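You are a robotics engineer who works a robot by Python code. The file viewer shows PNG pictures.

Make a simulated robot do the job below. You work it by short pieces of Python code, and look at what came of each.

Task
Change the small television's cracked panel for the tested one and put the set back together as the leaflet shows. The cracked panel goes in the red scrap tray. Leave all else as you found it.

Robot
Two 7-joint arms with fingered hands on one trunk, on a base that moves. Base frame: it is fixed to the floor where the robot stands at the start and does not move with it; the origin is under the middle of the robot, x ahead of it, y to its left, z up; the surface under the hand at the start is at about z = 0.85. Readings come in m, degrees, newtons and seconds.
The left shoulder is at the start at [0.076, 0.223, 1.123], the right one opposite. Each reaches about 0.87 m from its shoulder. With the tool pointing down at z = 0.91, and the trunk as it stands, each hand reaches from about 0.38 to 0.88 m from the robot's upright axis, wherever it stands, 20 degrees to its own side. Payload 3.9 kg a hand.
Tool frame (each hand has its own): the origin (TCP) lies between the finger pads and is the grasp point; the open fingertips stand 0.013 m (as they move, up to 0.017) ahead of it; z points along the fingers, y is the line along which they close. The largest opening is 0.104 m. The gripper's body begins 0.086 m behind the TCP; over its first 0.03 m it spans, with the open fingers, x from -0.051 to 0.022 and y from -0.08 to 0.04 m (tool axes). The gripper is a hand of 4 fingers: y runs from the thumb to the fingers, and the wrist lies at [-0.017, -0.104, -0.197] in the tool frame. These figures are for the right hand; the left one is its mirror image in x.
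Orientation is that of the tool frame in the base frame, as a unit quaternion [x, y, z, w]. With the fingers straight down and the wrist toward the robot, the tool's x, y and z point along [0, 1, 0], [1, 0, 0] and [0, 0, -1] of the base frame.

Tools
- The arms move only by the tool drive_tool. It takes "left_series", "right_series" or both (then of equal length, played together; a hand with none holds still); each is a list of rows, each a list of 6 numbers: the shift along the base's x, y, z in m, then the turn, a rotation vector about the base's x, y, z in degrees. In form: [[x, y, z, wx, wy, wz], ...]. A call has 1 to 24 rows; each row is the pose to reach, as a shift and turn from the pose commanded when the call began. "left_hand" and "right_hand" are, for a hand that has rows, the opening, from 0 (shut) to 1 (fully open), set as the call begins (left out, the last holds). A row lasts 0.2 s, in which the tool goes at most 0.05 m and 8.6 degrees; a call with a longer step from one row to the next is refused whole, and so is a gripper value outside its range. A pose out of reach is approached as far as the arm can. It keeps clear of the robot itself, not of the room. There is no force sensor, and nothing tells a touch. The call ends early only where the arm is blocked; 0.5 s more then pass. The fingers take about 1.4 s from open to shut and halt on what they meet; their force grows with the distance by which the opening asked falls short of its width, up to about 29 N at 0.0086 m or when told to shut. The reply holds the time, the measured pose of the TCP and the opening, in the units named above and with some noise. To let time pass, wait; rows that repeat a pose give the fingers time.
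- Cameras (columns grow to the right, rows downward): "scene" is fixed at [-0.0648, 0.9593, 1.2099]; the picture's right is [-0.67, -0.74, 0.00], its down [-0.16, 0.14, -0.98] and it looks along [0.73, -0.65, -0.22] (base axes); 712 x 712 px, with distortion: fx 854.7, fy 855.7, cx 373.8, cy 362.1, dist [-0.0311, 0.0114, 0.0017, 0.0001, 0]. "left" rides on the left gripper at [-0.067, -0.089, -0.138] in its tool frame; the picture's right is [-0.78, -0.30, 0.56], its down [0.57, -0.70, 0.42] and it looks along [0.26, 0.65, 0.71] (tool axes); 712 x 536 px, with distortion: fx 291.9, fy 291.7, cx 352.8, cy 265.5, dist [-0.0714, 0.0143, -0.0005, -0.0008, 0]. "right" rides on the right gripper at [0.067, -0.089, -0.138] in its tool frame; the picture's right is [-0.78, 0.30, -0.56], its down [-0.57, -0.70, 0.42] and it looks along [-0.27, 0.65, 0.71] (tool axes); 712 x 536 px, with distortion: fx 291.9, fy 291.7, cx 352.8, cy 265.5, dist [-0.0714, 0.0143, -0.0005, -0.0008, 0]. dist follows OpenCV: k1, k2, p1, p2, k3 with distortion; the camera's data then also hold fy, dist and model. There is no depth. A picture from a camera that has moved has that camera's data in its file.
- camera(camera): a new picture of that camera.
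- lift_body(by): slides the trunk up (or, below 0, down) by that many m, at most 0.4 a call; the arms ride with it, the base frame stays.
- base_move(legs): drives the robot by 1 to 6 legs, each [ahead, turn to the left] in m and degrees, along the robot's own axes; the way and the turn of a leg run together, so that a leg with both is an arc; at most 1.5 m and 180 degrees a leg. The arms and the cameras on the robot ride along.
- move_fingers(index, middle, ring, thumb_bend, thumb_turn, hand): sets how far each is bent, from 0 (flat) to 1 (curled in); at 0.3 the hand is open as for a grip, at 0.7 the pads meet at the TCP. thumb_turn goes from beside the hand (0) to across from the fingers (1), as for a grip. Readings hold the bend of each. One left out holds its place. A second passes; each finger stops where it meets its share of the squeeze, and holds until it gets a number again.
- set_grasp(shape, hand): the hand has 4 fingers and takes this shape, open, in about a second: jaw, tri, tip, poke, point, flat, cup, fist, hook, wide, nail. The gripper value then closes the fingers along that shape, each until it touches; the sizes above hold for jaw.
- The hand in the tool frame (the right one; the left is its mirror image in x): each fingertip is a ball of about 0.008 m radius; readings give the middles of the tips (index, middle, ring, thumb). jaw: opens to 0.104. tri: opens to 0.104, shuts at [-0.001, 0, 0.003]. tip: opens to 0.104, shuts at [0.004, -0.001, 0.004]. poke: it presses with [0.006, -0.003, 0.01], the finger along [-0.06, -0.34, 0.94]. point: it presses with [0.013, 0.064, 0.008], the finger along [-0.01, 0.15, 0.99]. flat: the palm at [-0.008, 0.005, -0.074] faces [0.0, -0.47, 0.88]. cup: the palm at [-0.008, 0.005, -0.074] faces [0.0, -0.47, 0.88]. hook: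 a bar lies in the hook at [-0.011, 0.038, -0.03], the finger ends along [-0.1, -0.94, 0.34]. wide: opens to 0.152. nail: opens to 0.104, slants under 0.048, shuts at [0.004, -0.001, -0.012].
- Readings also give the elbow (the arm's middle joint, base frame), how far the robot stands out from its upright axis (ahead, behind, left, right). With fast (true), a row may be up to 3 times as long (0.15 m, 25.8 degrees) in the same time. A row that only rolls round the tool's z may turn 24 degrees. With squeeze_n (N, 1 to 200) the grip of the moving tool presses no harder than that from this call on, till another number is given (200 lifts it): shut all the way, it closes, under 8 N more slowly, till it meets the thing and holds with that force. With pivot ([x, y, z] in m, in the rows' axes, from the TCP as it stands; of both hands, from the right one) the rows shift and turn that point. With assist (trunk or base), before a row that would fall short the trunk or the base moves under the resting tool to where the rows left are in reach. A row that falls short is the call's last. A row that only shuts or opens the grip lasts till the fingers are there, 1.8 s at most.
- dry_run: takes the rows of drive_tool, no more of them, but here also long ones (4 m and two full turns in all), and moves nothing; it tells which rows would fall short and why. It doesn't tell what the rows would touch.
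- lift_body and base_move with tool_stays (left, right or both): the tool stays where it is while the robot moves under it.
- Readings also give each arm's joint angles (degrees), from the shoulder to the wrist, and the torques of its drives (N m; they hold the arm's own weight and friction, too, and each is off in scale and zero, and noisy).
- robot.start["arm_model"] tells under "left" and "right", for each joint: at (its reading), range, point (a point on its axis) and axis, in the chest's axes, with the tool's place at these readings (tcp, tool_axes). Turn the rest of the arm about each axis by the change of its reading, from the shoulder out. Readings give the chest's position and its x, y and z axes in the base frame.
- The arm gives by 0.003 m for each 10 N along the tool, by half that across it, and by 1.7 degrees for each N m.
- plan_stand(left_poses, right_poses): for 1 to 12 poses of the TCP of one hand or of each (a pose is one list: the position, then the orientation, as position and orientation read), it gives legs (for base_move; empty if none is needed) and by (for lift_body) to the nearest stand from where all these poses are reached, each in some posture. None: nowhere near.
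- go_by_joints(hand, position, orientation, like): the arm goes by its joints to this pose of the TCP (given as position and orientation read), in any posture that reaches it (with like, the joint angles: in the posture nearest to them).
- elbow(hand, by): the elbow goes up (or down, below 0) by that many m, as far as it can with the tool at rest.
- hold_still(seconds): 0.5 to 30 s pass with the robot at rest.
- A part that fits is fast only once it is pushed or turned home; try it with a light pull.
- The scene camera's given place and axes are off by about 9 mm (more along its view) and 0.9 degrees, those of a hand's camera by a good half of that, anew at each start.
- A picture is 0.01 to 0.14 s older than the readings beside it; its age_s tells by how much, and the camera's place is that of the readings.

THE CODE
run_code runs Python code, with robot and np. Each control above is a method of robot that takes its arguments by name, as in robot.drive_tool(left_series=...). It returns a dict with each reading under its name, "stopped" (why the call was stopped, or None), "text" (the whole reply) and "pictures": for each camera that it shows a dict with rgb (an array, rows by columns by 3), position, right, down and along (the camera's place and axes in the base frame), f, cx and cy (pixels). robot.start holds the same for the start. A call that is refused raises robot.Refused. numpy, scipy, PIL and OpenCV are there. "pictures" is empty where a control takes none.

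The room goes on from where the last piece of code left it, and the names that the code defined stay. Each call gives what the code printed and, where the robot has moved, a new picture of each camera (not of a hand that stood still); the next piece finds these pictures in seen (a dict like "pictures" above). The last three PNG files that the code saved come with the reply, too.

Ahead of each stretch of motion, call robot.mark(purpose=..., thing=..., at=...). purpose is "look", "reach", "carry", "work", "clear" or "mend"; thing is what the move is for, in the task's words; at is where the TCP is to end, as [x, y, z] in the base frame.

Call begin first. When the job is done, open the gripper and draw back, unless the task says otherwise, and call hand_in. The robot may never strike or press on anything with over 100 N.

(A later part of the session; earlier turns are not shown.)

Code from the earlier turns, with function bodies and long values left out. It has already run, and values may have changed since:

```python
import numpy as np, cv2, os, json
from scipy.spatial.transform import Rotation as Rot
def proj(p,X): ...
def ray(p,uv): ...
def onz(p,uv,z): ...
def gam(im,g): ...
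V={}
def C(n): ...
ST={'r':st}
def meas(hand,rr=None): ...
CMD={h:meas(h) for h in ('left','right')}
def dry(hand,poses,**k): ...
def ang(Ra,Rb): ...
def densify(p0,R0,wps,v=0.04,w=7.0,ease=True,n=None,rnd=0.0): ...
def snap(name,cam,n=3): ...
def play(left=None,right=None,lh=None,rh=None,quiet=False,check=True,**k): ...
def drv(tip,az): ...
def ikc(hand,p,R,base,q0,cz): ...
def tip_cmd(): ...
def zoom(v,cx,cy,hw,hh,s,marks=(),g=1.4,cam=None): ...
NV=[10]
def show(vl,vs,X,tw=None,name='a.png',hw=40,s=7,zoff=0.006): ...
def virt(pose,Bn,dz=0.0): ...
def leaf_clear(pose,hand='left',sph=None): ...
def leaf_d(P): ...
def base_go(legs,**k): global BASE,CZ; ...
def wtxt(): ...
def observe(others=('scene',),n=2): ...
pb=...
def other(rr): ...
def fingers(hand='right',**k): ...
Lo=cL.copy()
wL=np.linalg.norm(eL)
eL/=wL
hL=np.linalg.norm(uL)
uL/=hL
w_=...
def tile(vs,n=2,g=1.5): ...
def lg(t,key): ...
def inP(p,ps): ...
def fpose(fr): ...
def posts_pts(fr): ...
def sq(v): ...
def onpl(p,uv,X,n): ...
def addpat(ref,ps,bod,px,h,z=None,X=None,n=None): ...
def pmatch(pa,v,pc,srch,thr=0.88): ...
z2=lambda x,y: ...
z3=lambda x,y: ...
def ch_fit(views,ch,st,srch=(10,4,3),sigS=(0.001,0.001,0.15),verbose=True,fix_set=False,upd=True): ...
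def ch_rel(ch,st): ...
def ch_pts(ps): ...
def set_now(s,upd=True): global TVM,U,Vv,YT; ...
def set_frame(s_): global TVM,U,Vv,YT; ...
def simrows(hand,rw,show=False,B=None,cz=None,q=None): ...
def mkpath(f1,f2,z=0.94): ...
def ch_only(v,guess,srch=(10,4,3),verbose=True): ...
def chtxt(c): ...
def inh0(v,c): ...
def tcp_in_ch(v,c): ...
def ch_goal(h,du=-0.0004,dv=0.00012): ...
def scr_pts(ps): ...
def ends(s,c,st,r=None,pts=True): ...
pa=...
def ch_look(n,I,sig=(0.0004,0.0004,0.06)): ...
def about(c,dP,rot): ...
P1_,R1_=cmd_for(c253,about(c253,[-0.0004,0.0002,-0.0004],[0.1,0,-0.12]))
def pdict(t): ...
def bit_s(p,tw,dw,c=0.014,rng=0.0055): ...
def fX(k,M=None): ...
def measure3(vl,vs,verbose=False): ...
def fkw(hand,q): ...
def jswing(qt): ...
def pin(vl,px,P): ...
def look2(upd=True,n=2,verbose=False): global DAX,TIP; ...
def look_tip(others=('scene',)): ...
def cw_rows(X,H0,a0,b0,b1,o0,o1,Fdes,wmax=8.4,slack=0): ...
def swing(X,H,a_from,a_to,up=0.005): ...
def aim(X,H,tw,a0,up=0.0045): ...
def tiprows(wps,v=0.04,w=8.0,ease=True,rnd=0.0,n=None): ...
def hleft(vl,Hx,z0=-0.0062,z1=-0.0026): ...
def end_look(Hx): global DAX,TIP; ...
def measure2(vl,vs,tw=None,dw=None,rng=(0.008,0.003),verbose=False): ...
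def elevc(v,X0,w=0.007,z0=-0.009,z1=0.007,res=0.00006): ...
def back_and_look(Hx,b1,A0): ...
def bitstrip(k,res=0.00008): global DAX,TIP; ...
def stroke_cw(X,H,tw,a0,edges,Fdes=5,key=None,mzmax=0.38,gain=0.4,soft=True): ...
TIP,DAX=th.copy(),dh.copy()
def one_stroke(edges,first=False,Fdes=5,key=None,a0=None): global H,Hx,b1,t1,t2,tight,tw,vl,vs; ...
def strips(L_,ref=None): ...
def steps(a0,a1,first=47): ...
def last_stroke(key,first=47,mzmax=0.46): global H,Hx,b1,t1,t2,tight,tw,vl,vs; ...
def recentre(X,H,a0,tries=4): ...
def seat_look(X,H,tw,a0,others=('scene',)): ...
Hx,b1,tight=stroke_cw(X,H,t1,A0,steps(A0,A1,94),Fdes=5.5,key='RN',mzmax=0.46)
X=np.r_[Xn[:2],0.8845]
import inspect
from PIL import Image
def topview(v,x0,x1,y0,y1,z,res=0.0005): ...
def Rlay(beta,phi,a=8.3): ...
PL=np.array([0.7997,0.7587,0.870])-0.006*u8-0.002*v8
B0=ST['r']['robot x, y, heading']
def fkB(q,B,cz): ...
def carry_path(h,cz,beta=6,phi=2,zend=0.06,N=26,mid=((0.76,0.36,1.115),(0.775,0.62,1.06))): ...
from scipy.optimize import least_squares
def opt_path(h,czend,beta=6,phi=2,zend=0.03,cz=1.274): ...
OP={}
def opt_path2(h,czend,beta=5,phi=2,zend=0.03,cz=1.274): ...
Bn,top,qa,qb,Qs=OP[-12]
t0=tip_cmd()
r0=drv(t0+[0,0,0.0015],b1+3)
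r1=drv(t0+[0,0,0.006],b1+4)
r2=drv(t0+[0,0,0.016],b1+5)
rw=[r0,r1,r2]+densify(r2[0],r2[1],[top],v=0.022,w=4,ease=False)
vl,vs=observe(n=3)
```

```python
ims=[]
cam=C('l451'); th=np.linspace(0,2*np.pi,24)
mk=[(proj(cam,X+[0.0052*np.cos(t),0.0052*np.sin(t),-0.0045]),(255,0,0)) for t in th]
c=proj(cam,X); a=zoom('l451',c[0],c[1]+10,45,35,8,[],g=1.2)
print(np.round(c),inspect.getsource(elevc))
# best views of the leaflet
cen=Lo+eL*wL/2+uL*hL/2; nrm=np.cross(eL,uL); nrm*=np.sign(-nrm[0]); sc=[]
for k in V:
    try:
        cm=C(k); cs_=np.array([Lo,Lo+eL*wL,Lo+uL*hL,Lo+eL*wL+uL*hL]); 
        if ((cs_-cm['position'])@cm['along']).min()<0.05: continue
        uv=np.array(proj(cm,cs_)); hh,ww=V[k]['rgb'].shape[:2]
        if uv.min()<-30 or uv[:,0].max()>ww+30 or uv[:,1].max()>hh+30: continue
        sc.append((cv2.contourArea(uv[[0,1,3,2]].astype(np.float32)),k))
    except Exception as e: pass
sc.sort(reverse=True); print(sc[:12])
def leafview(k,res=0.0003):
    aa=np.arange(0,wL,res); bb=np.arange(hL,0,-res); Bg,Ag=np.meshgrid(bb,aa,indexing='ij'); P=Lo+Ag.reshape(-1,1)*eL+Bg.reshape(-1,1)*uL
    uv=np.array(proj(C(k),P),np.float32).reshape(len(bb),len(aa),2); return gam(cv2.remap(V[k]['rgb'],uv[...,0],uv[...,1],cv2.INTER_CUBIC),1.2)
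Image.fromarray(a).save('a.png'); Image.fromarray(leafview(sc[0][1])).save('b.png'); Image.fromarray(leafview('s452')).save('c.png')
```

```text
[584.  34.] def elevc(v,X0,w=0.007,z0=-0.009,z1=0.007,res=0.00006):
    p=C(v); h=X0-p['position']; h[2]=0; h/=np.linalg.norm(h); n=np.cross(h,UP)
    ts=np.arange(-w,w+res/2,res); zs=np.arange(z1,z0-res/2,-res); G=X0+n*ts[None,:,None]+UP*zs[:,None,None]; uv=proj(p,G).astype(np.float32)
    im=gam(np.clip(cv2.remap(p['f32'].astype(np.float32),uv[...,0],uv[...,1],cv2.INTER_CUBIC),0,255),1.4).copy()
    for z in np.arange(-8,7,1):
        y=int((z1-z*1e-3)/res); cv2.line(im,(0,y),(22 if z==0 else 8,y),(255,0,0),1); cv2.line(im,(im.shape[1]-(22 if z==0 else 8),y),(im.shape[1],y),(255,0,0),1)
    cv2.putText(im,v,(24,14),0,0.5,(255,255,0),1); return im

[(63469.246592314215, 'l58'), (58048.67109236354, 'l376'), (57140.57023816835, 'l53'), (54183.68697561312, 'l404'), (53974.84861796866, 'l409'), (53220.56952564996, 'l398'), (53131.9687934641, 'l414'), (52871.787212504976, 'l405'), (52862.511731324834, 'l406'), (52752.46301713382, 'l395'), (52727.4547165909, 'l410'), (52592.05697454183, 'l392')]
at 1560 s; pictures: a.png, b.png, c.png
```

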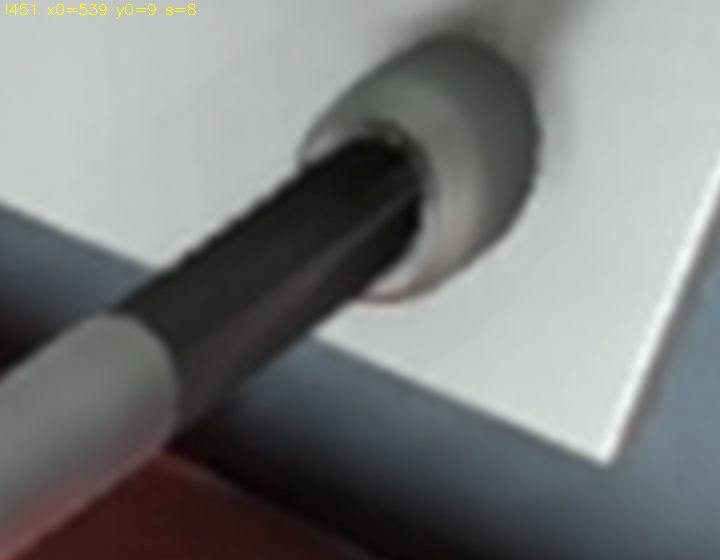

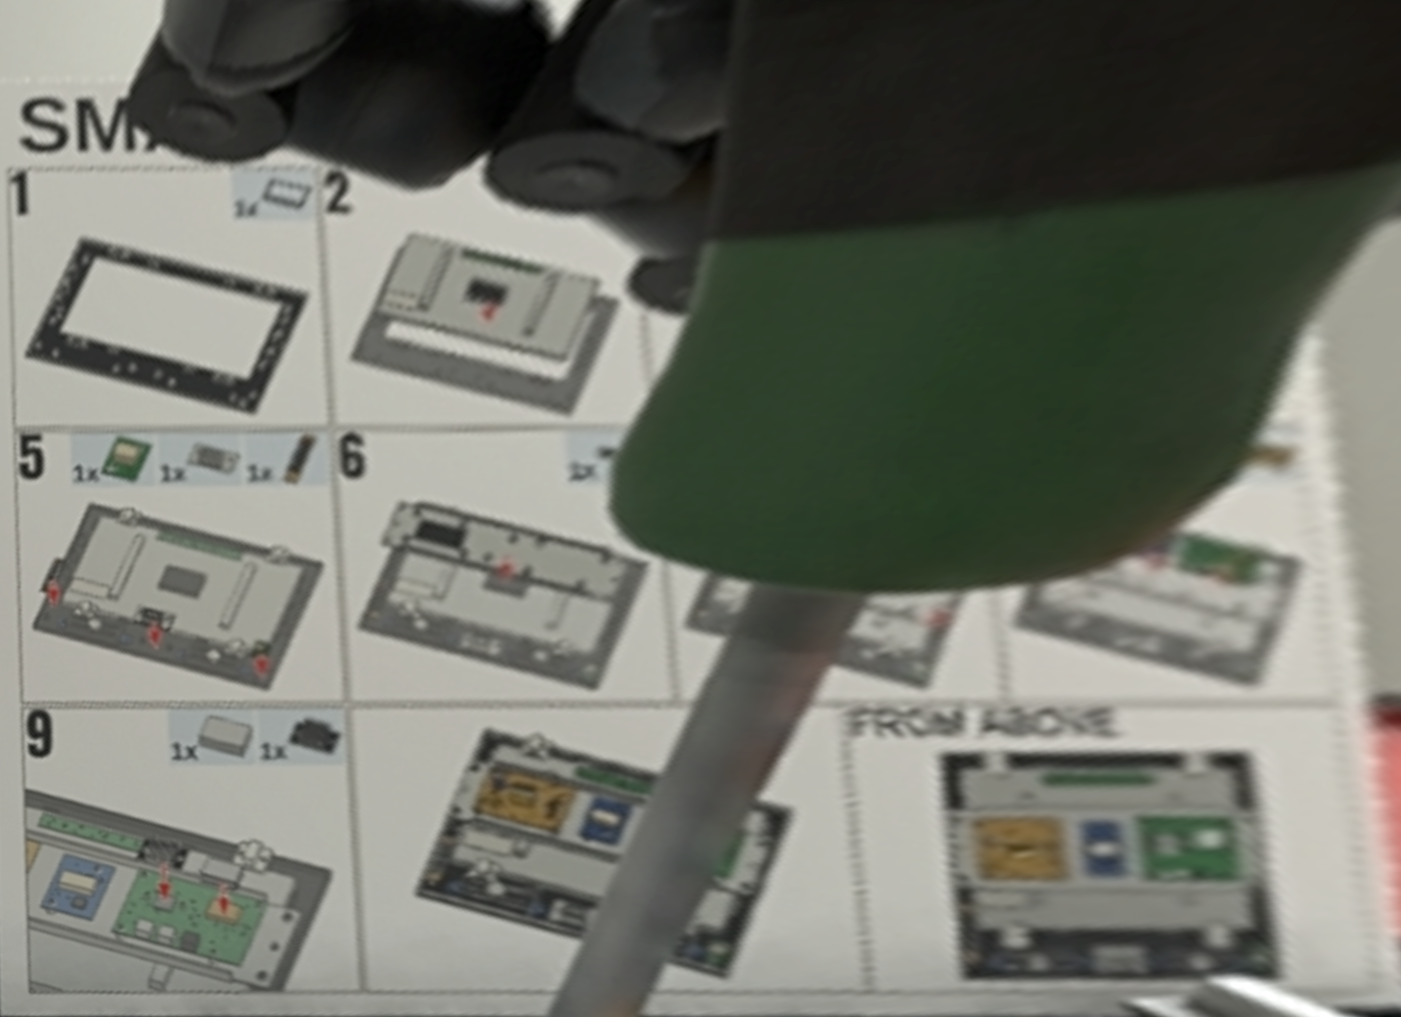

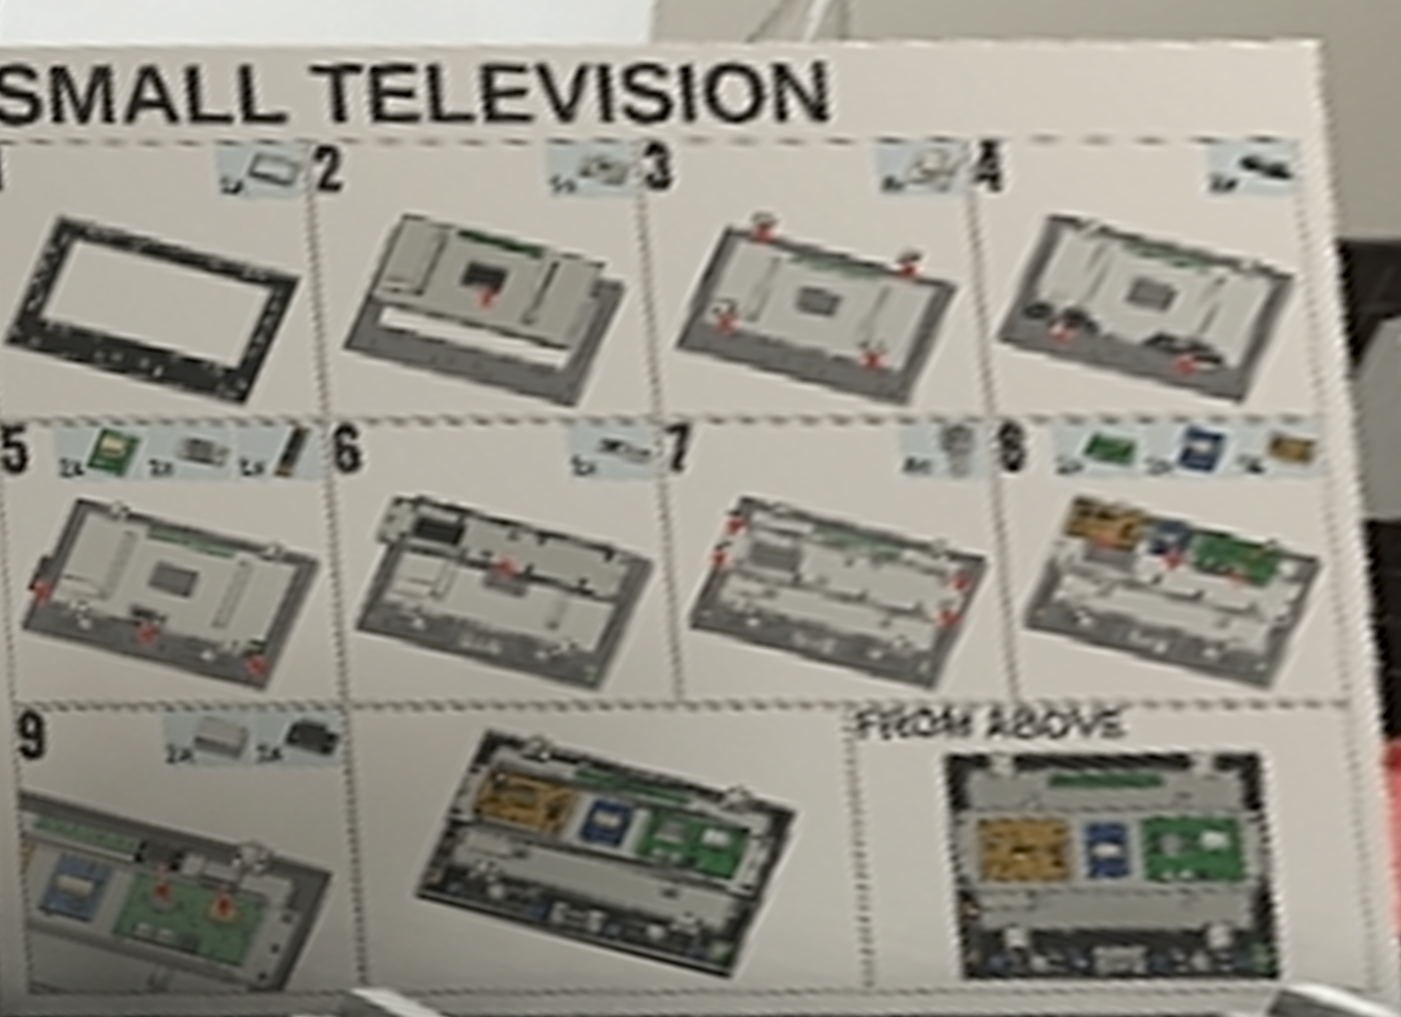

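```python
base_go([[0,31]])
print(ST['r']['robot x, y, heading'],ST['r']['chest position'],CMD['left'][0],meas('left')[0])
B1=list(ST['r']['robot x, y, heading']); cz1=ST['r']['chest position'][2]
pa,Ra=CMD['left']; pb=PL+[0,0,0.03+0.124]; Rb=Rlay(5,2)
p0_,R0_=fkB(Qs(0),Bn,1.274); p1_,R1_=fkB(Qs(1),Bn,1.274)
ea=Rot.from_matrix(Ra@R0_.T).as_rotvec(); eb=Rot.from_matrix(Rb@R1_.T).as_rotvec()
def cpose(s):
    p,R=fkB(Qs(s),Bn,1.274); return p+(pa-p0_)*(1-s)+(pb-p1_)*s,Rot.from_rotvec(ea*(1-s)+eb*s).as_matrix()@R
sd=np.linspace(0,1,201); pd=[cpose(s) for s in sd]; cum=np.r_[0,np.cumsum([ang(a[1],b[1]) for a,b in zip(pd[:-1],pd[1:])])]
N=29; w_=np.ones(N); w_[0]=0.5; w_[-1]=0.4; w_[-2]=0.8; ss=np.interp(np.cumsum(w_)/w_.sum()*cum[-1],cum,sd)
rwc=[cpose(s) for s in ss]; al=[(pa,Ra)]+rwc
print(simrows('left',rwc),'leaf %.3f'%min(leaf_clear(x) for x in rwc),'tipleaf %.3f'%min(leaf_d(p+R@TIP) for p,R in rwc),'tipz %.3f'%min((p+R@TIP)[2] for p,R in rwc),'step %.3f %.1f'%(max(np.linalg.norm(a[0]-b[0]) for a,b in zip(al[:-1],al[1:])),max(ang(a[1],b[1]) for a,b in zip(al[:-1],al[1:]))))
print(dry('left',rwc[:15])); print(dry('left',rwc[:15]+rwc[16::2]))
```

```text
base [  0.115    0.1743 -14.9   ] stopped stopped in leg 1: the robot was blocked; the commanded pose is now the measured one t 1563.7
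time_s: 1563.7
left_position: [0.8278, 0.2957, 1.0962]
left_orientation: [0.708, -0.235, 0.648, 0.157]
left_width: 0.0129
left_shape: fingers
left_bend: [0.98, 0.99, 1.0, 1.0, 1.0]
left_fingertips: [[-0.0071, -0.0039, -0.0533], [0.0106, -0.0072, -0.0523], [0.0304, -0.0109, -0.0603], [-0.0065, -0.0124, -0.0277]]
left_joint angles: [96.2, 80.7, -127.7, 79.5, -135.4, -54.6, 145.1]
left_joint torques: [14.72, 2.96, 7.25, -3.31, 0.95, -0.65, 0.09]
left_elbow: [0.4691, 0.5503, 1.3664]
right_position: [0.4398, -0.4432, 1.0298]
right_orientation: [0.723, 0.69, 0.001, 0.0]
right_width: 0.1348
right_shape: wide
right_bend: [0.21, 0.21, 0.2, 0.12, 0.97]
right_fingertips: [[0.0135, 0.0744, -0.0071], [-0.0109, 0.0752, -0.0062], [-0.0355, 0.0757, -0.0091], [0.0003, -0.0739, -0.0056]]
right_joint angles: [80.7, 119.3, -104.4, 114.3, 108.1, -28.2, -11.7]
right_joint torques: [8.14, 4.87, 9.65, -2.71, -0.84, 0.66, -0.01]
right_elbow: [0.0419, -0.3188, 1.372]
trunk travel left (down, up): [-0.727, 0.213]
robot x, y, heading: [0.115, 0.1743, -14.9]
stands out: [0.662, 0.239, 0.539, 0.59]
chest position: [0.1162, 0.1725, 1.2738]
chest axes: [[0.9666, -0.2563, -0.0002], [0.2563, 0.9666, -0.0002], [0.0003, 0.0001, 1.0]]
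stopped in leg 1: the robot was blocked; the commanded pose is now the measured one
left moved [ 26.9 354.4  -1.8] 27.96
right moved [330.5  79.7   0. ] 28.15
Traceback (most recent call last):
  File "code433", line 1, in <module>
    base_go([[0,31]])
    ~~~~~~~^^^^^^^^^^
RuntimeError: base ended early
at 1564 s; pictures: scene, right, left
```

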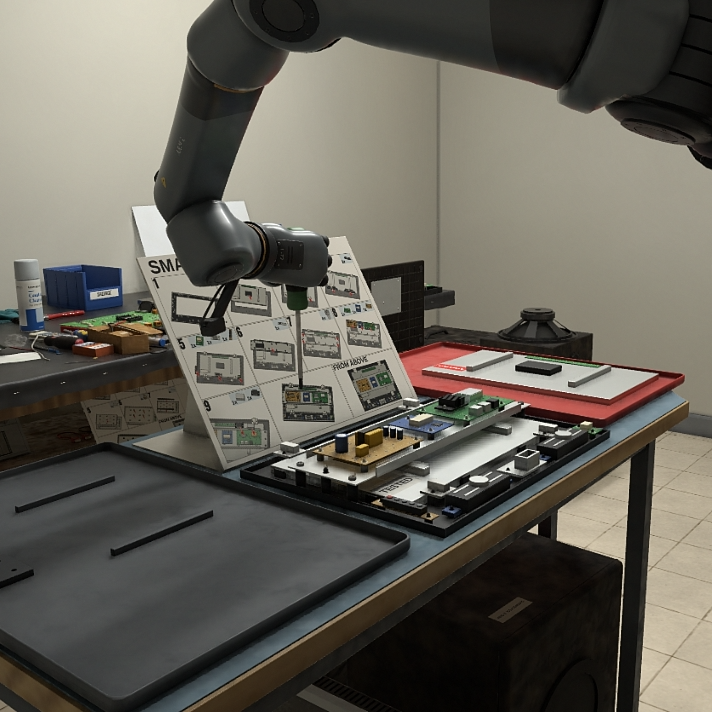

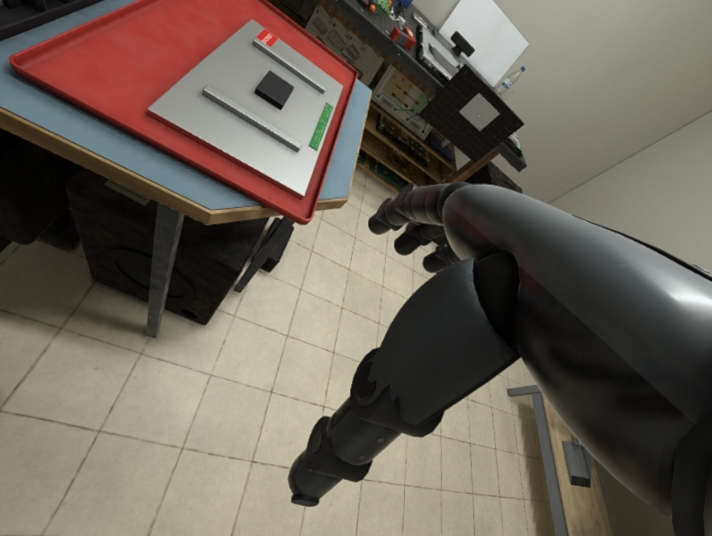

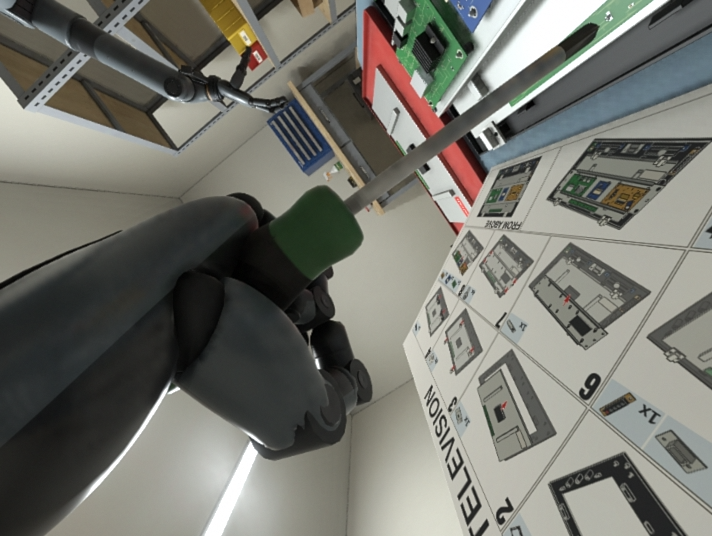

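```python
NV[0]+=1; k=NV[0]; snap('s%d'%k,'scene',3)
def shift_of(va,vb,box):
    x0,y0,x1,y1=box; f=lambda v:cv2.cvtColor(V[v]['rgb'][y0:y1,x0:x1],cv2.COLOR_RGB2GRAY).astype(np.float32)
    a,b=f(va),f(vb); return np.round(cv2.phaseCorrelate(a,b,cv2.createHanningWindow(a.shape[::-1],cv2.CV_32F))[0],2)
BOX={'leaflet':(190,350,280,460),'set':(330,430,560,530),'red tray':(540,360,690,430),'grey tray':(300,510,420,600),'table edge':(560,410,690,480),'box under':(470,540,630,660)}
for n_,bx in BOX.items(): print(n_,shift_of('s452','s%d'%k,bx),shift_of('s0','s%d'%k,bx))
for h in CMD: print(h,np.round(CMD[h][0],4),np.round(meas(h)[0],4),ang(CMD[h][1],meas(h)[1]))
B1=list(ST['r']['robot x, y, heading']); cz1=ST['r']['chest position'][2]; DZ=0.11
pa,Ra=CMD['left']; pb=PL+[0,0,0.03+DZ]; Rb=Rlay(5,2)
p0_,R0_=fkB(Qs(0),Bn,1.274); p1_,R1_=fkB(Qs(1),Bn,1.274)
ea=Rot.from_matrix(Ra@R0_.T).as_rotvec(); eb=Rot.from_matrix(Rb@R1_.T).as_rotvec()
def cpose(s):
    p,R=fkB(Qs(s),Bn,1.274); return p+(pa-p0_)*(1-s)+(pb-p1_)*s+np.array([0.012,-0.012,0.004])*np.sin(np.pi*s),Rot.from_rotvec(ea*(1-s)+eb*s).as_matrix()@R
sd=np.linspace(0,1,201); pd=[cpose(s) for s in sd]; cum=np.r_[0,np.cumsum([ang(a[1],b[1]) for a,b in zip(pd[:-1],pd[1:])])]
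N=28; w_=np.ones(N); w_[0]=0.5; w_[-1]=0.4; w_[-2]=0.8; ss=np.interp(np.cumsum(w_)/w_.sum()*cum[-1],cum,sd)
rwc=[cpose(s) for s in ss]; al=[(pa,Ra)]+rwc
print(simrows('left',rwc),'leaf %.3f'%min(leaf_clear(x) for x in rwc),'tipleaf %.3f'%min(leaf_d(p+R@TIP) for p,R in rwc),'tipz %.3f'%min((p+R@TIP)[2] for p,R in rwc),'step %.3f %.1f'%(max(np.linalg.norm(a[0]-b[0]) for a,b in zip(al[:-1],al[1:])),max(ang(a[1],b[1]) for a,b in zip(al[:-1],al[1:]))))
simrows('left',rwc[1::2],show=True)
print(dry('left',rwc[:24])); print(dry('left',rwc[:15]+rwc[15::2]))
```

```text
leaflet [0.02 0.01] [ 0.01 -0.01]
set [-0.03 -0.04] [ 5.06 -1.87]
red tray [-0.01 -0.01] [ 0.63 -0.55]
grey tray [-0.07 -0.09] [ 0.5  -0.24]
table edge [0.49 0.02] [0.35 0.03]
box under [ 0.01 -0.01] [ 0.   -0.01]
left [0.8278 0.2957 1.0962] [0.8278 0.2957 1.0962] 0.0
right [ 0.4398 -0.4432  1.0298] [ 0.4398 -0.4432  1.0298] 0.0
(np.float64(0.0), 22, 8, [50, 72, -58, 46, 58, -85, 95]) leaf 0.102 tipleaf 0.065 tipz 0.943 step 0.021 8.2
[0.822 0.325 1.091] [  88   84 -124   80 -126  -58  142] 0.0
[0.815 0.363 1.092] [  79   88 -120   83 -112  -63  140] 0.0
[0.811 0.4   1.098] [  71   91 -116   87  -98  -68  138] 0.0
[0.808 0.438 1.105] [  64   94 -112   91  -85  -73  137] 0.0
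[0.805 0.477 1.108] [  58   95 -108   96  -71  -77  137] 0.0
[0.801 0.516 1.106] [  53   96 -104  100  -56  -81  137] 0.0
[0.797 0.554 1.096] [ 50  96 -99 103 -41 -84 138] 0.0
[0.792 0.591 1.08 ] [ 47  95 -95 105 -25 -87 138] 0.0
[0.79  0.627 1.061] [ 46  93 -90 104  -8 -88 137] 0.0
[0.791 0.664 1.044] [ 46  91 -85  99   9 -88 134] 0.0
[0.796 0.699 1.033] [ 48  88 -80  89  26 -86 127] 0.0
[0.801 0.73  1.025] [ 50  83 -76  76  42 -84 118] 0.0
[0.799 0.75  1.017] [ 53  78 -71  59  57 -83 106] 0.0
[0.794 0.756 1.01 ] [ 54  74 -67  47  64 -83  97] 0.0
every row is in reach
left fingertips at the last pose, as now bent (base frame): [[0.807, 0.706, 1.075], [0.788, 0.705, 1.072], [0.769, 0.701, 1.079], [0.806, 0.709, 1.047]]
every row is in reach
left fingertips at the last pose, as now bent (base frame): [[0.808, 0.755, 1.064], [0.789, 0.75, 1.065], [0.771, 0.746, 1.074], [0.804, 0.746, 1.037]]
at 1564 s; pictures: scene
```

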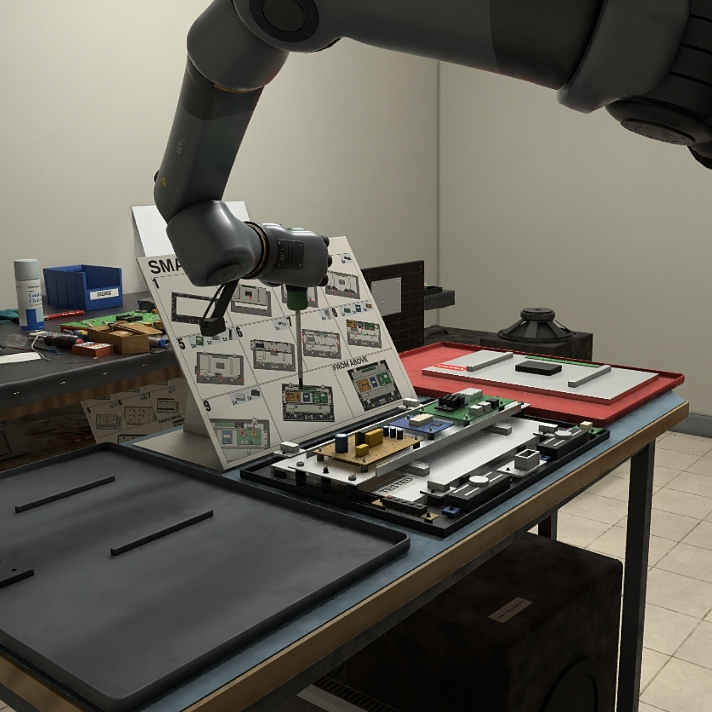

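```python
def cpose(s):
    p,R=fkB(Qs(s),Bn,1.274); return p+(pa-p0_)*(1-s)+(pb-p1_)*s+np.array([0.004,0.004,0.006])*np.sin(np.pi*s),Rot.from_rotvec(ea*(1-s)+eb*s).as_matrix()@R
N=24; w_=np.ones(N); w_[0]=0.5; w_[-1]=0.4; w_[-2]=0.8; ss=np.interp(np.cumsum(w_)/w_.sum()*cum[-1],cum,sd)
rwc=[cpose(s) for s in ss]
sim=simrows('left',rwc); print(sim,'tipleaf %.3f'%min(leaf_d(p+R@TIP) for p,R in rwc))
assert sim[0]<0.05
play(rwc,fast=True)
NV[0]+=1; vl='l%d'%NV[0]; snap(vl,'left',3); print(vl)
```

```text
(np.float64(0.0), 22, 10, [51, 73, -60, 46, 59, -85, 96]) tipleaf 0.080
left p [0.7948 0.7572 1.0106] err mm [0.7 1.3 0.6] deg [-0.21  0.    0.11] w 0.0129 q [66.4, 76.5, -93.0, 48.2, 79.1, -77.2, 98.8] tq [14.76, 10.1, 4.63, -3.66, -1.51, -0.14, 0.14]
t 1568.9 stopped None chest [0.1161, 0.1725, 1.2741]
l454
at 1569 s; pictures: scene, left
```

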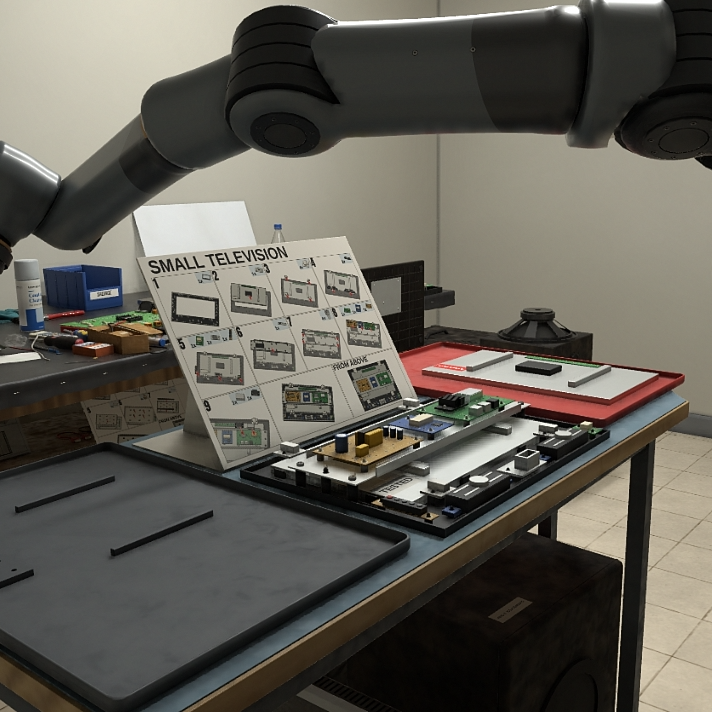

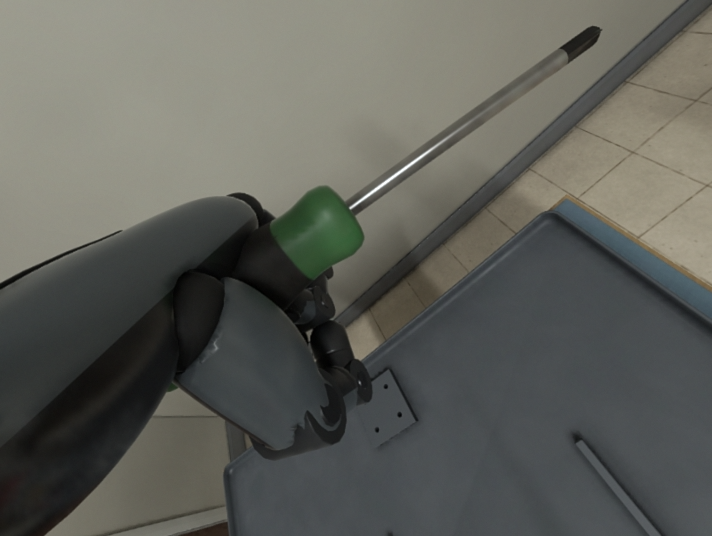

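```python
def tv_marks(v,z):
    im=topview(v,0.62,1.02,0.60,0.86,z)
    for P,col in((np.array([0.748,0.751]),(255,0,0)),(np.array([0.951,0.781]),(255,0,0)),(PL[:2],(0,255,255))):
        cv2.drawMarker(im,(int((0.86-P[1])/0.0005),int((1.02-P[0])/0.0005)),col,0,11,1)
    return im
Image.fromarray(np.hstack([tv_marks('l2',0.865),tv_marks('l6',0.865),tv_marks('l454',0.865)])).save('a.png')
Image.fromarray(np.hstack([tv_marks('l2',0.858),tv_marks('l6',0.858),tv_marks('l454',0.858)])).save('b.png')
for n_,bx in {'leaflet':(190,350,280,460),'table edge':(560,410,688,474)}.items(): print(n_,shift_of('s452','s453',bx),shift_of('s0','s453',bx))
```

```text
leaflet [0.02 0.01] [ 0.01 -0.01]
table edge [0.01 0.01] [-0.23 -0.01]
at 1569 s; pictures: a.png, b.png
```

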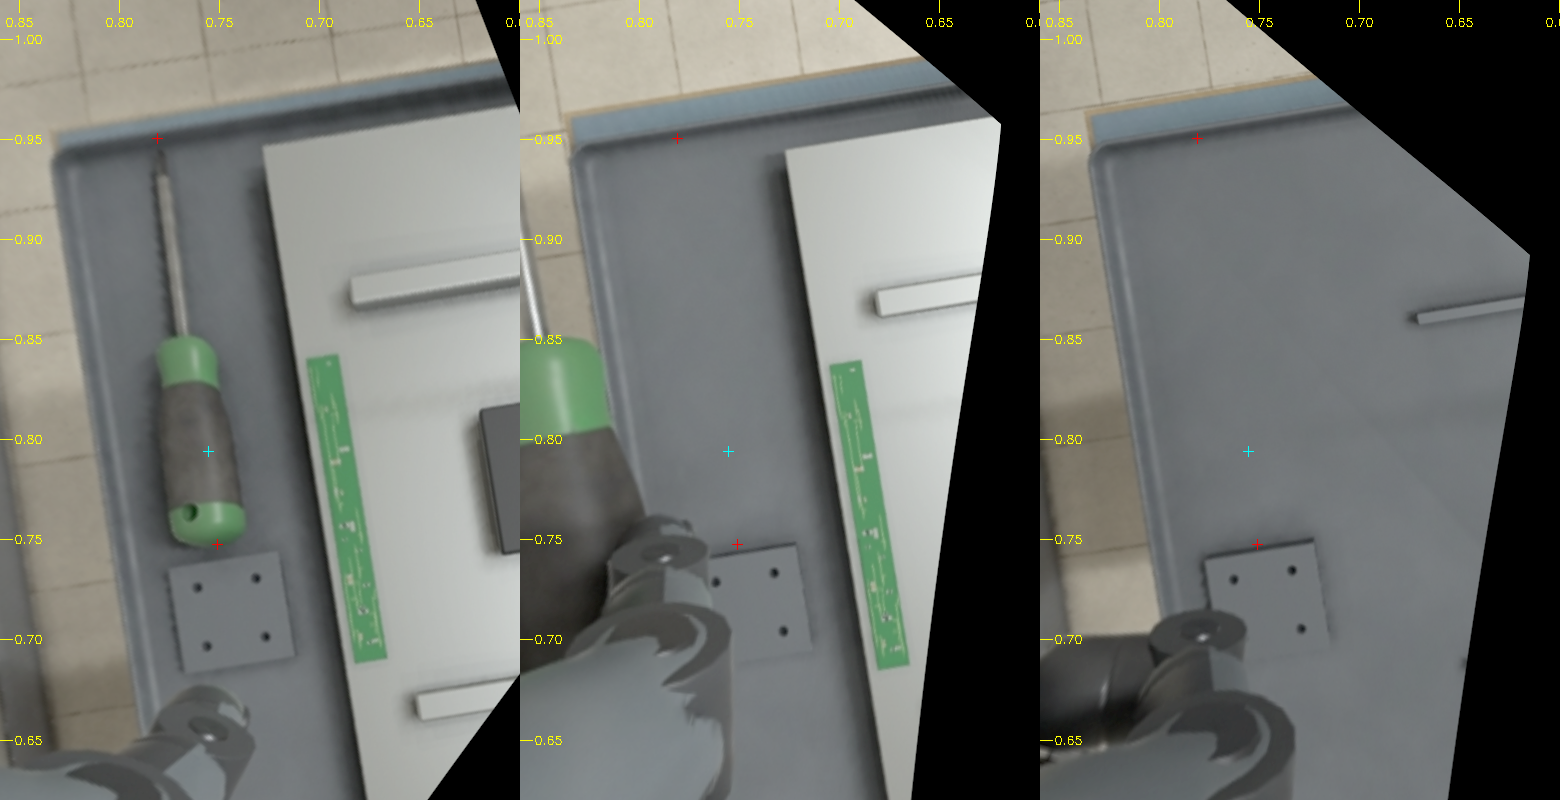

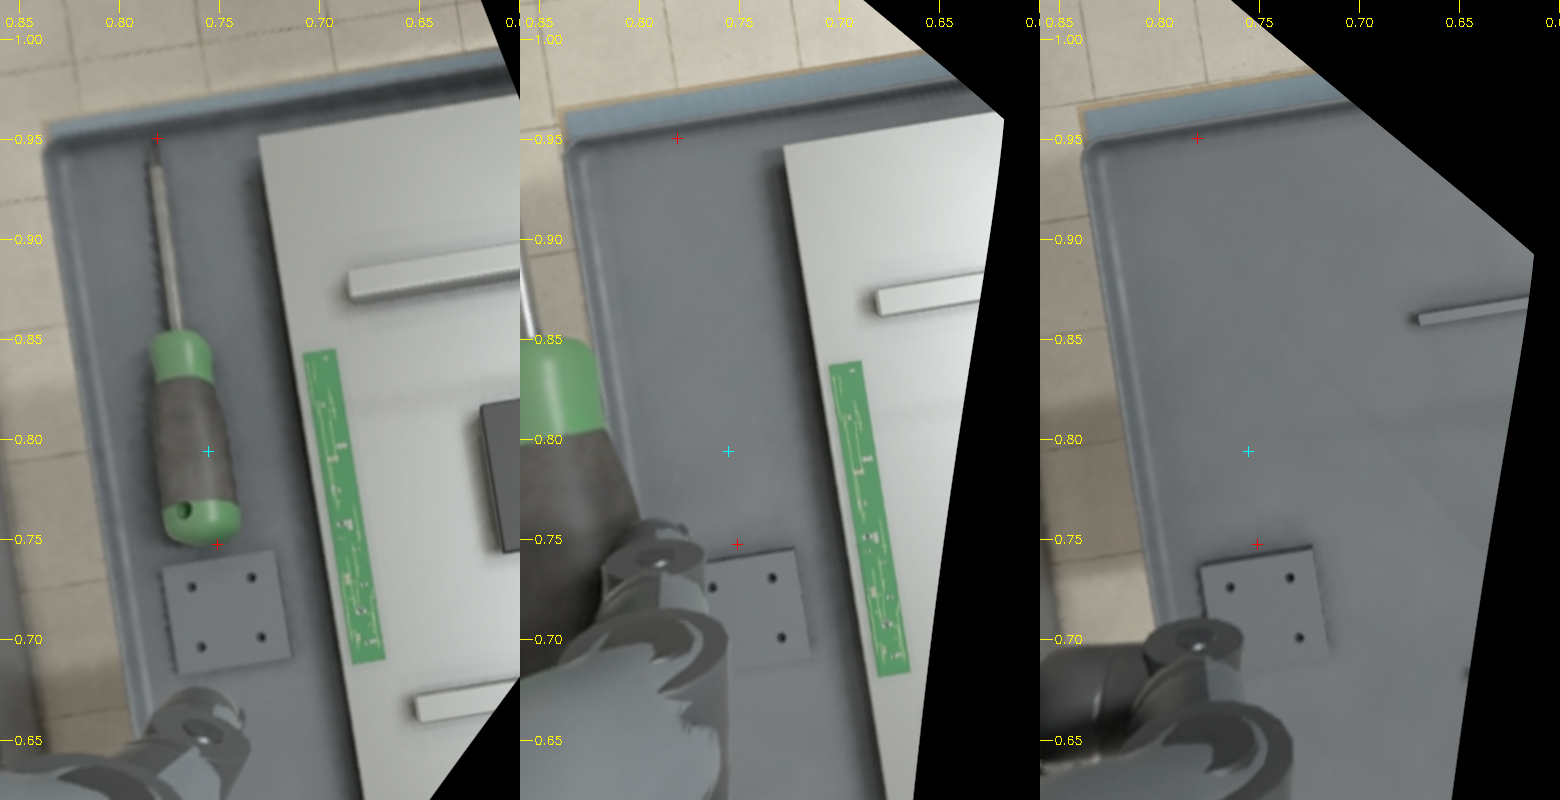

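```python
PL=np.array([0.7905,0.7550,0.8705])
robot.mark(purpose='carry',thing='screwdriver',at=[float(x) for x in np.round(PL,3)])
rr=other(robot.lift_body(by=-0.11))
for h in CMD: CMD[h]=(CMD[h][0]+[0,0,-0.11],CMD[h][1])
print(rr['chest position'],meas('left')[0],CMD['left'][0],meas('right')[0],CMD['right'][0])
rw=densify(*CMD['left'],[(PL,Rlay(5,2))],v=0.011,w=3,n=4)
play(rw)
NV[0]+=1; vl='l%d'%NV[0]; snap(vl,'left',3); print(vl)
```

```text
[0.1176, 0.1734, 1.1631] [0.793  0.7573 0.9027] [0.79405156 0.75585481 0.9       ] [ 0.4403 -0.4435  0.9202] [ 0.4398 -0.4432  0.9198]
left p [0.7905 0.7569 0.8724] err mm [0.  1.9 1.9] deg [-0.11  0.12 -0.01] w 0.013 q [65.0, 74.9, -96.1, 47.7, 80.9, -73.9, 100.7] tq [14.5, 10.59, 4.35, -4.03, -1.45, -0.05, 0.15]
t 1571.9 stopped None chest [0.118, 0.1734, 1.1631]
l455
at 1572 s; pictures: scene, right, left
```

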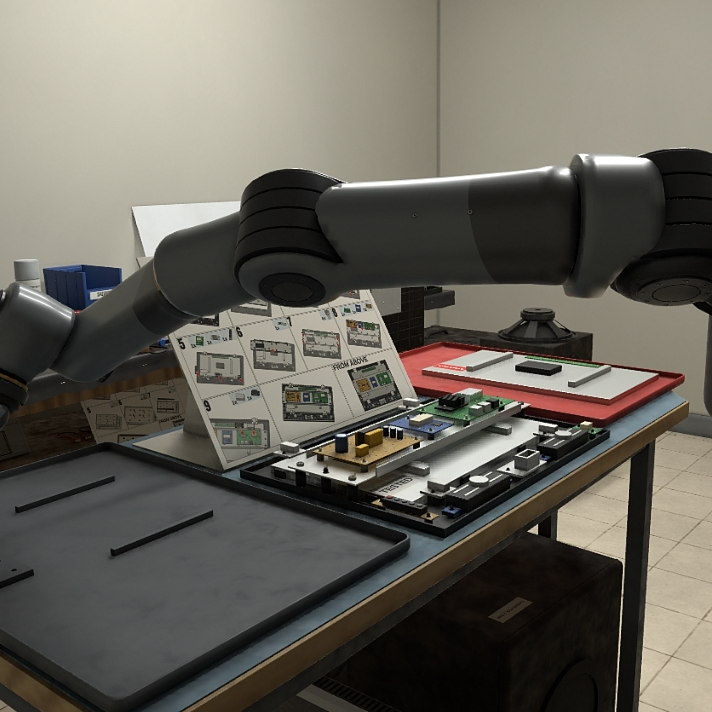

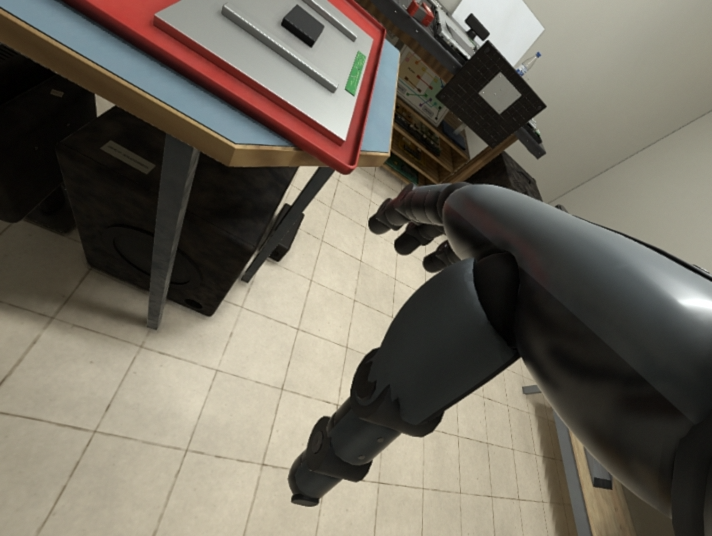

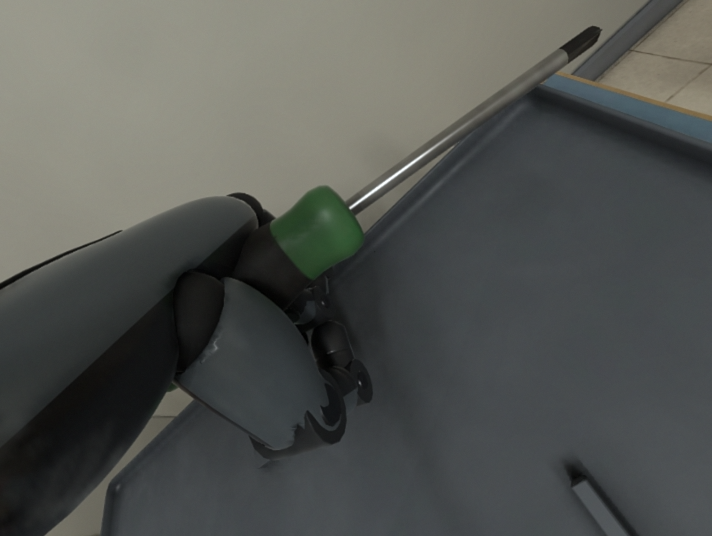

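```python
fingers('left',index=0.88,middle=0.88,ring=0.88,thumb_bend=0.6)
NV[0]+=1; vl='l%d'%NV[0]; snap(vl,'left',3); print(vl,meas('left')[0])
```

```text
1573.2 [0.93, 0.89, 0.9, 0.5, 0.99] [[-0.0067, -0.0144, -0.0439], [0.0108, -0.0136, -0.0367], [0.0286, -0.0156, -0.0432], [-0.0041, -0.0164, -0.0005]] 0.0283
l456 [0.7905 0.7571 0.8727]
at 1573 s; pictures: scene, left
```

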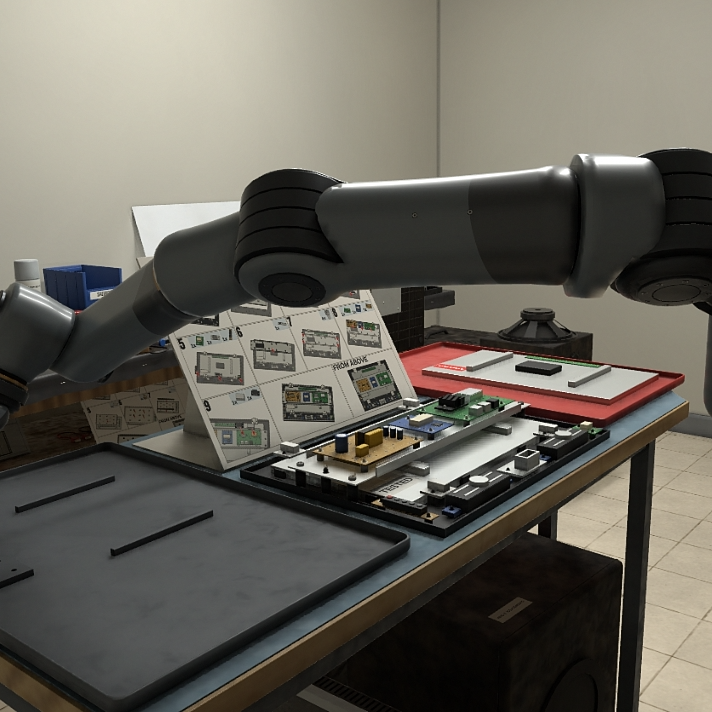

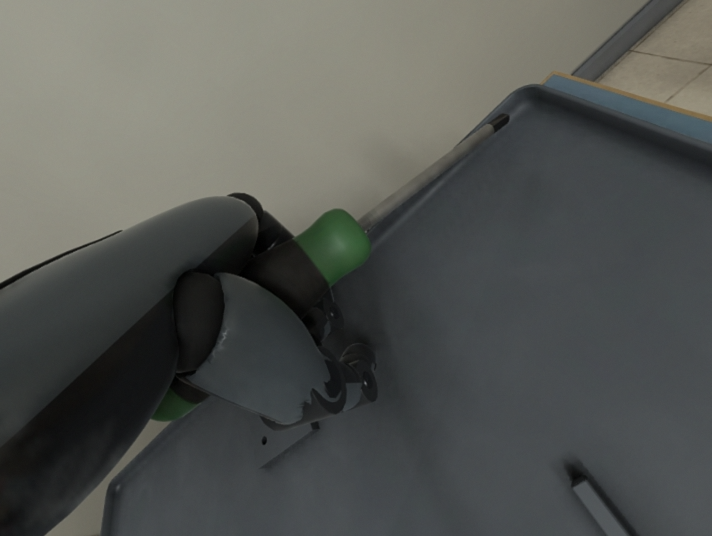

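```python
a=zoom('l456',340,260,200,170,3.5,[],g=2.0); Image.fromarray(a).save('a.png')
p,R=meas('left'); cam=C('l455')
for d in(0,0.017,0.1,0.123,0.18,0.203): print(d,np.round(proj(cam,p+R@(TIP-DAX*d)),1))
```

```text
0 [608.8  15.9]
0.017 [562.7  49.7]
0.1 [351.6 204.6]
0.123 [298.5 244.5]
0.18 [184.4 331.5]
0.203 [145.7 361.4]
at 1573 s; pictures: a.png
```

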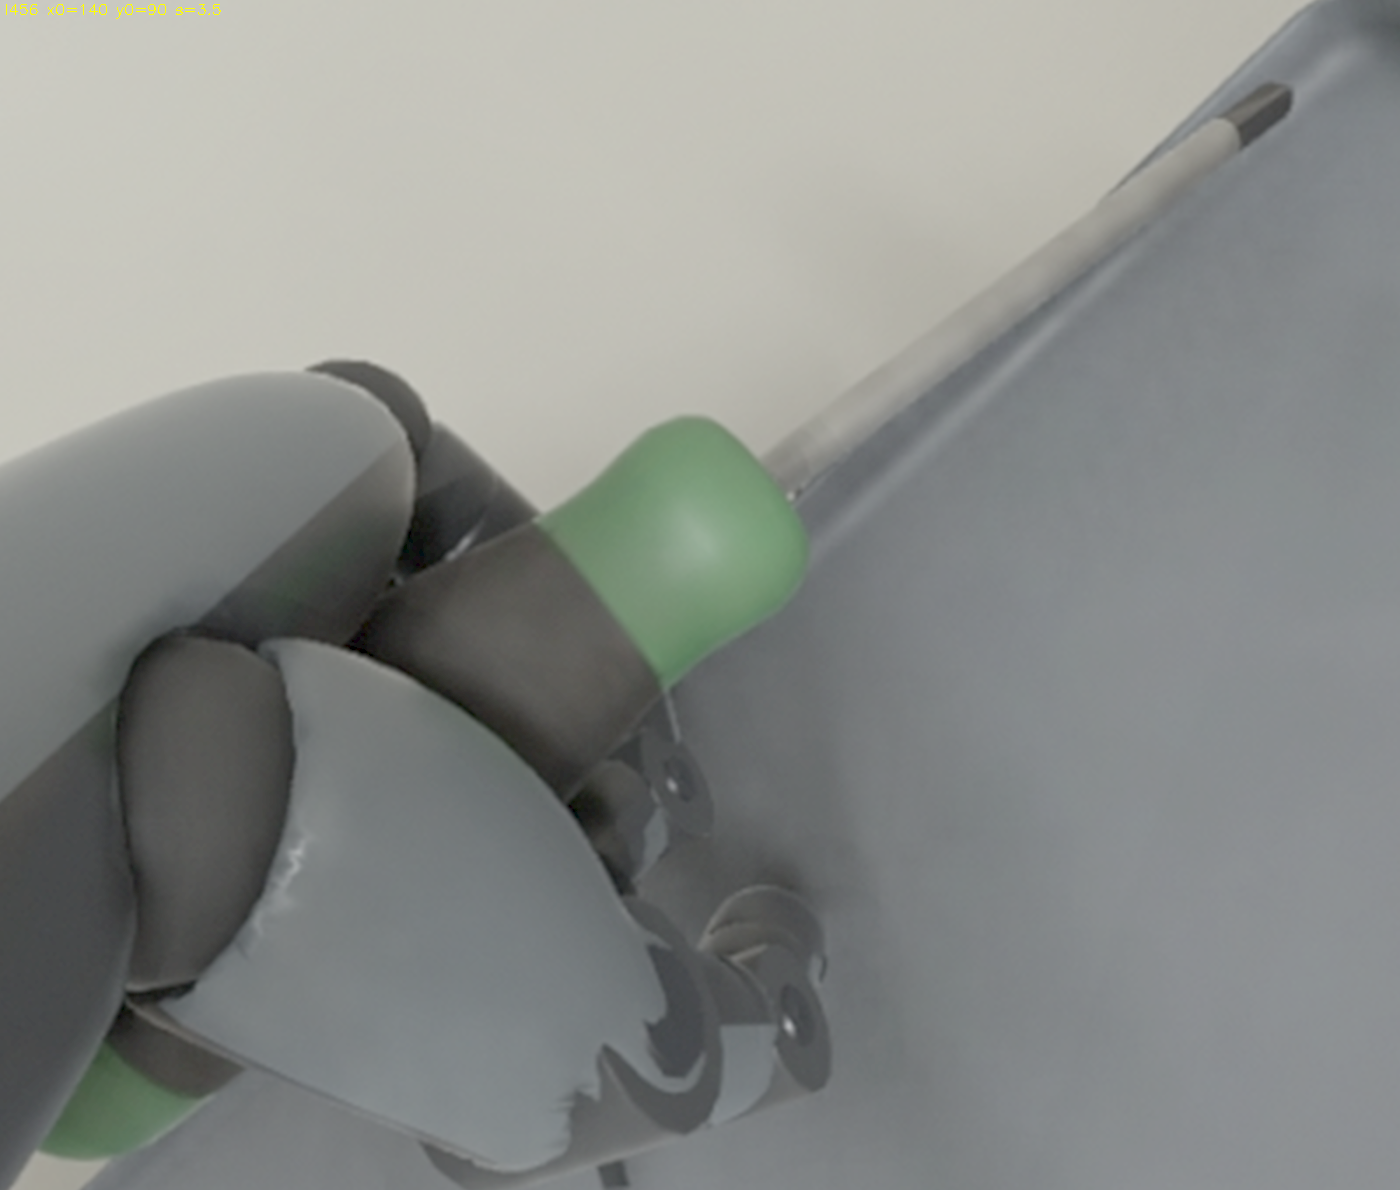

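```python
Image.fromarray(zoom('l455',420,180,200,170,3.5,[],g=2.0)).save('a.png')
def drv_fit(v,tip_uv,e1,e2,Dc,Lc,blk=None):
    cam=C(v); a,b=ray(cam,e1)[0],ray(cam,e2)[0]; half=np.arccos(a@b)/2; m=(a+b)/np.linalg.norm(a+b)
    Pc=cam['position']+m*(Dc/2/np.sin(half)); t=ray(cam,tip_uv)[0]; w=Pc-cam['position']; bq=w@t; disc=bq*bq-(w@w-Lc*Lc)
    Pt=cam['position']+t*(bq+np.sqrt(max(disc,0))); d=(Pt-Pc)/np.linalg.norm(Pt-Pc)
    return Pt,Pc,d
p,R=meas('left'); cam=C('l455'); Pc0=p+R@(TIP-DAX*0.123)
a_,b_=ray(cam,(270,222))[0],ray(cam,(310,280))[0]; Dc=2*np.linalg.norm(Pc0-cam['position'])*np.sin(np.arccos(a_@b_)/2); print('Dc',Dc)
for v_,args in(('l455',((601,28),(270,222),(310,280))),('l456',((508.5,116.5),(293.5,238),(330,285.5)))):
    Pt,Pc,d=drv_fit(v_,*args,Dc,0.121); print(v_,'tip',np.round(Pt,4),'collar',np.round(Pc,4),'butt',np.round(Pt-d*0.2,4),'head %.1f pitch %.1f'%(np.degrees(np.arctan2(d[1],d[0])),np.degrees(np.arcsin(d[2]))),'tool',np.round(R.T@(Pt-p),3),np.round(R.T@(Pt-d*0.2-p),3))
print([np.round(onz(C('l456'),(508.5,116.5),z),3) for z in(0.856,0.868,0.88,0.9)])
```

```text
Dc 0.024075303107960484
l455 tip [0.9424 0.7773 0.9159] collar [0.8246 0.7619 0.9389] butt [0.7477 0.7519 0.9539] head 7.4 pitch -11.0 tool [-0.149  0.006 -0.057] [ 0.05  -0.005 -0.077]
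l456 tip [0.9226 0.8118 0.8749] collar [0.8202 0.7683 0.9225] butt [0.7534 0.7398 0.9536] head 23.0 pitch -23.2 tool [-0.135  0.044 -0.016] [ 0.045 -0.017 -0.077]
[array([0.93 , 0.83 , 0.856]), array([0.925, 0.819, 0.868]), array([0.921, 0.807, 0.88 ]), array([0.913, 0.787, 0.9  ])]
at 1573 s; pictures: a.png
```

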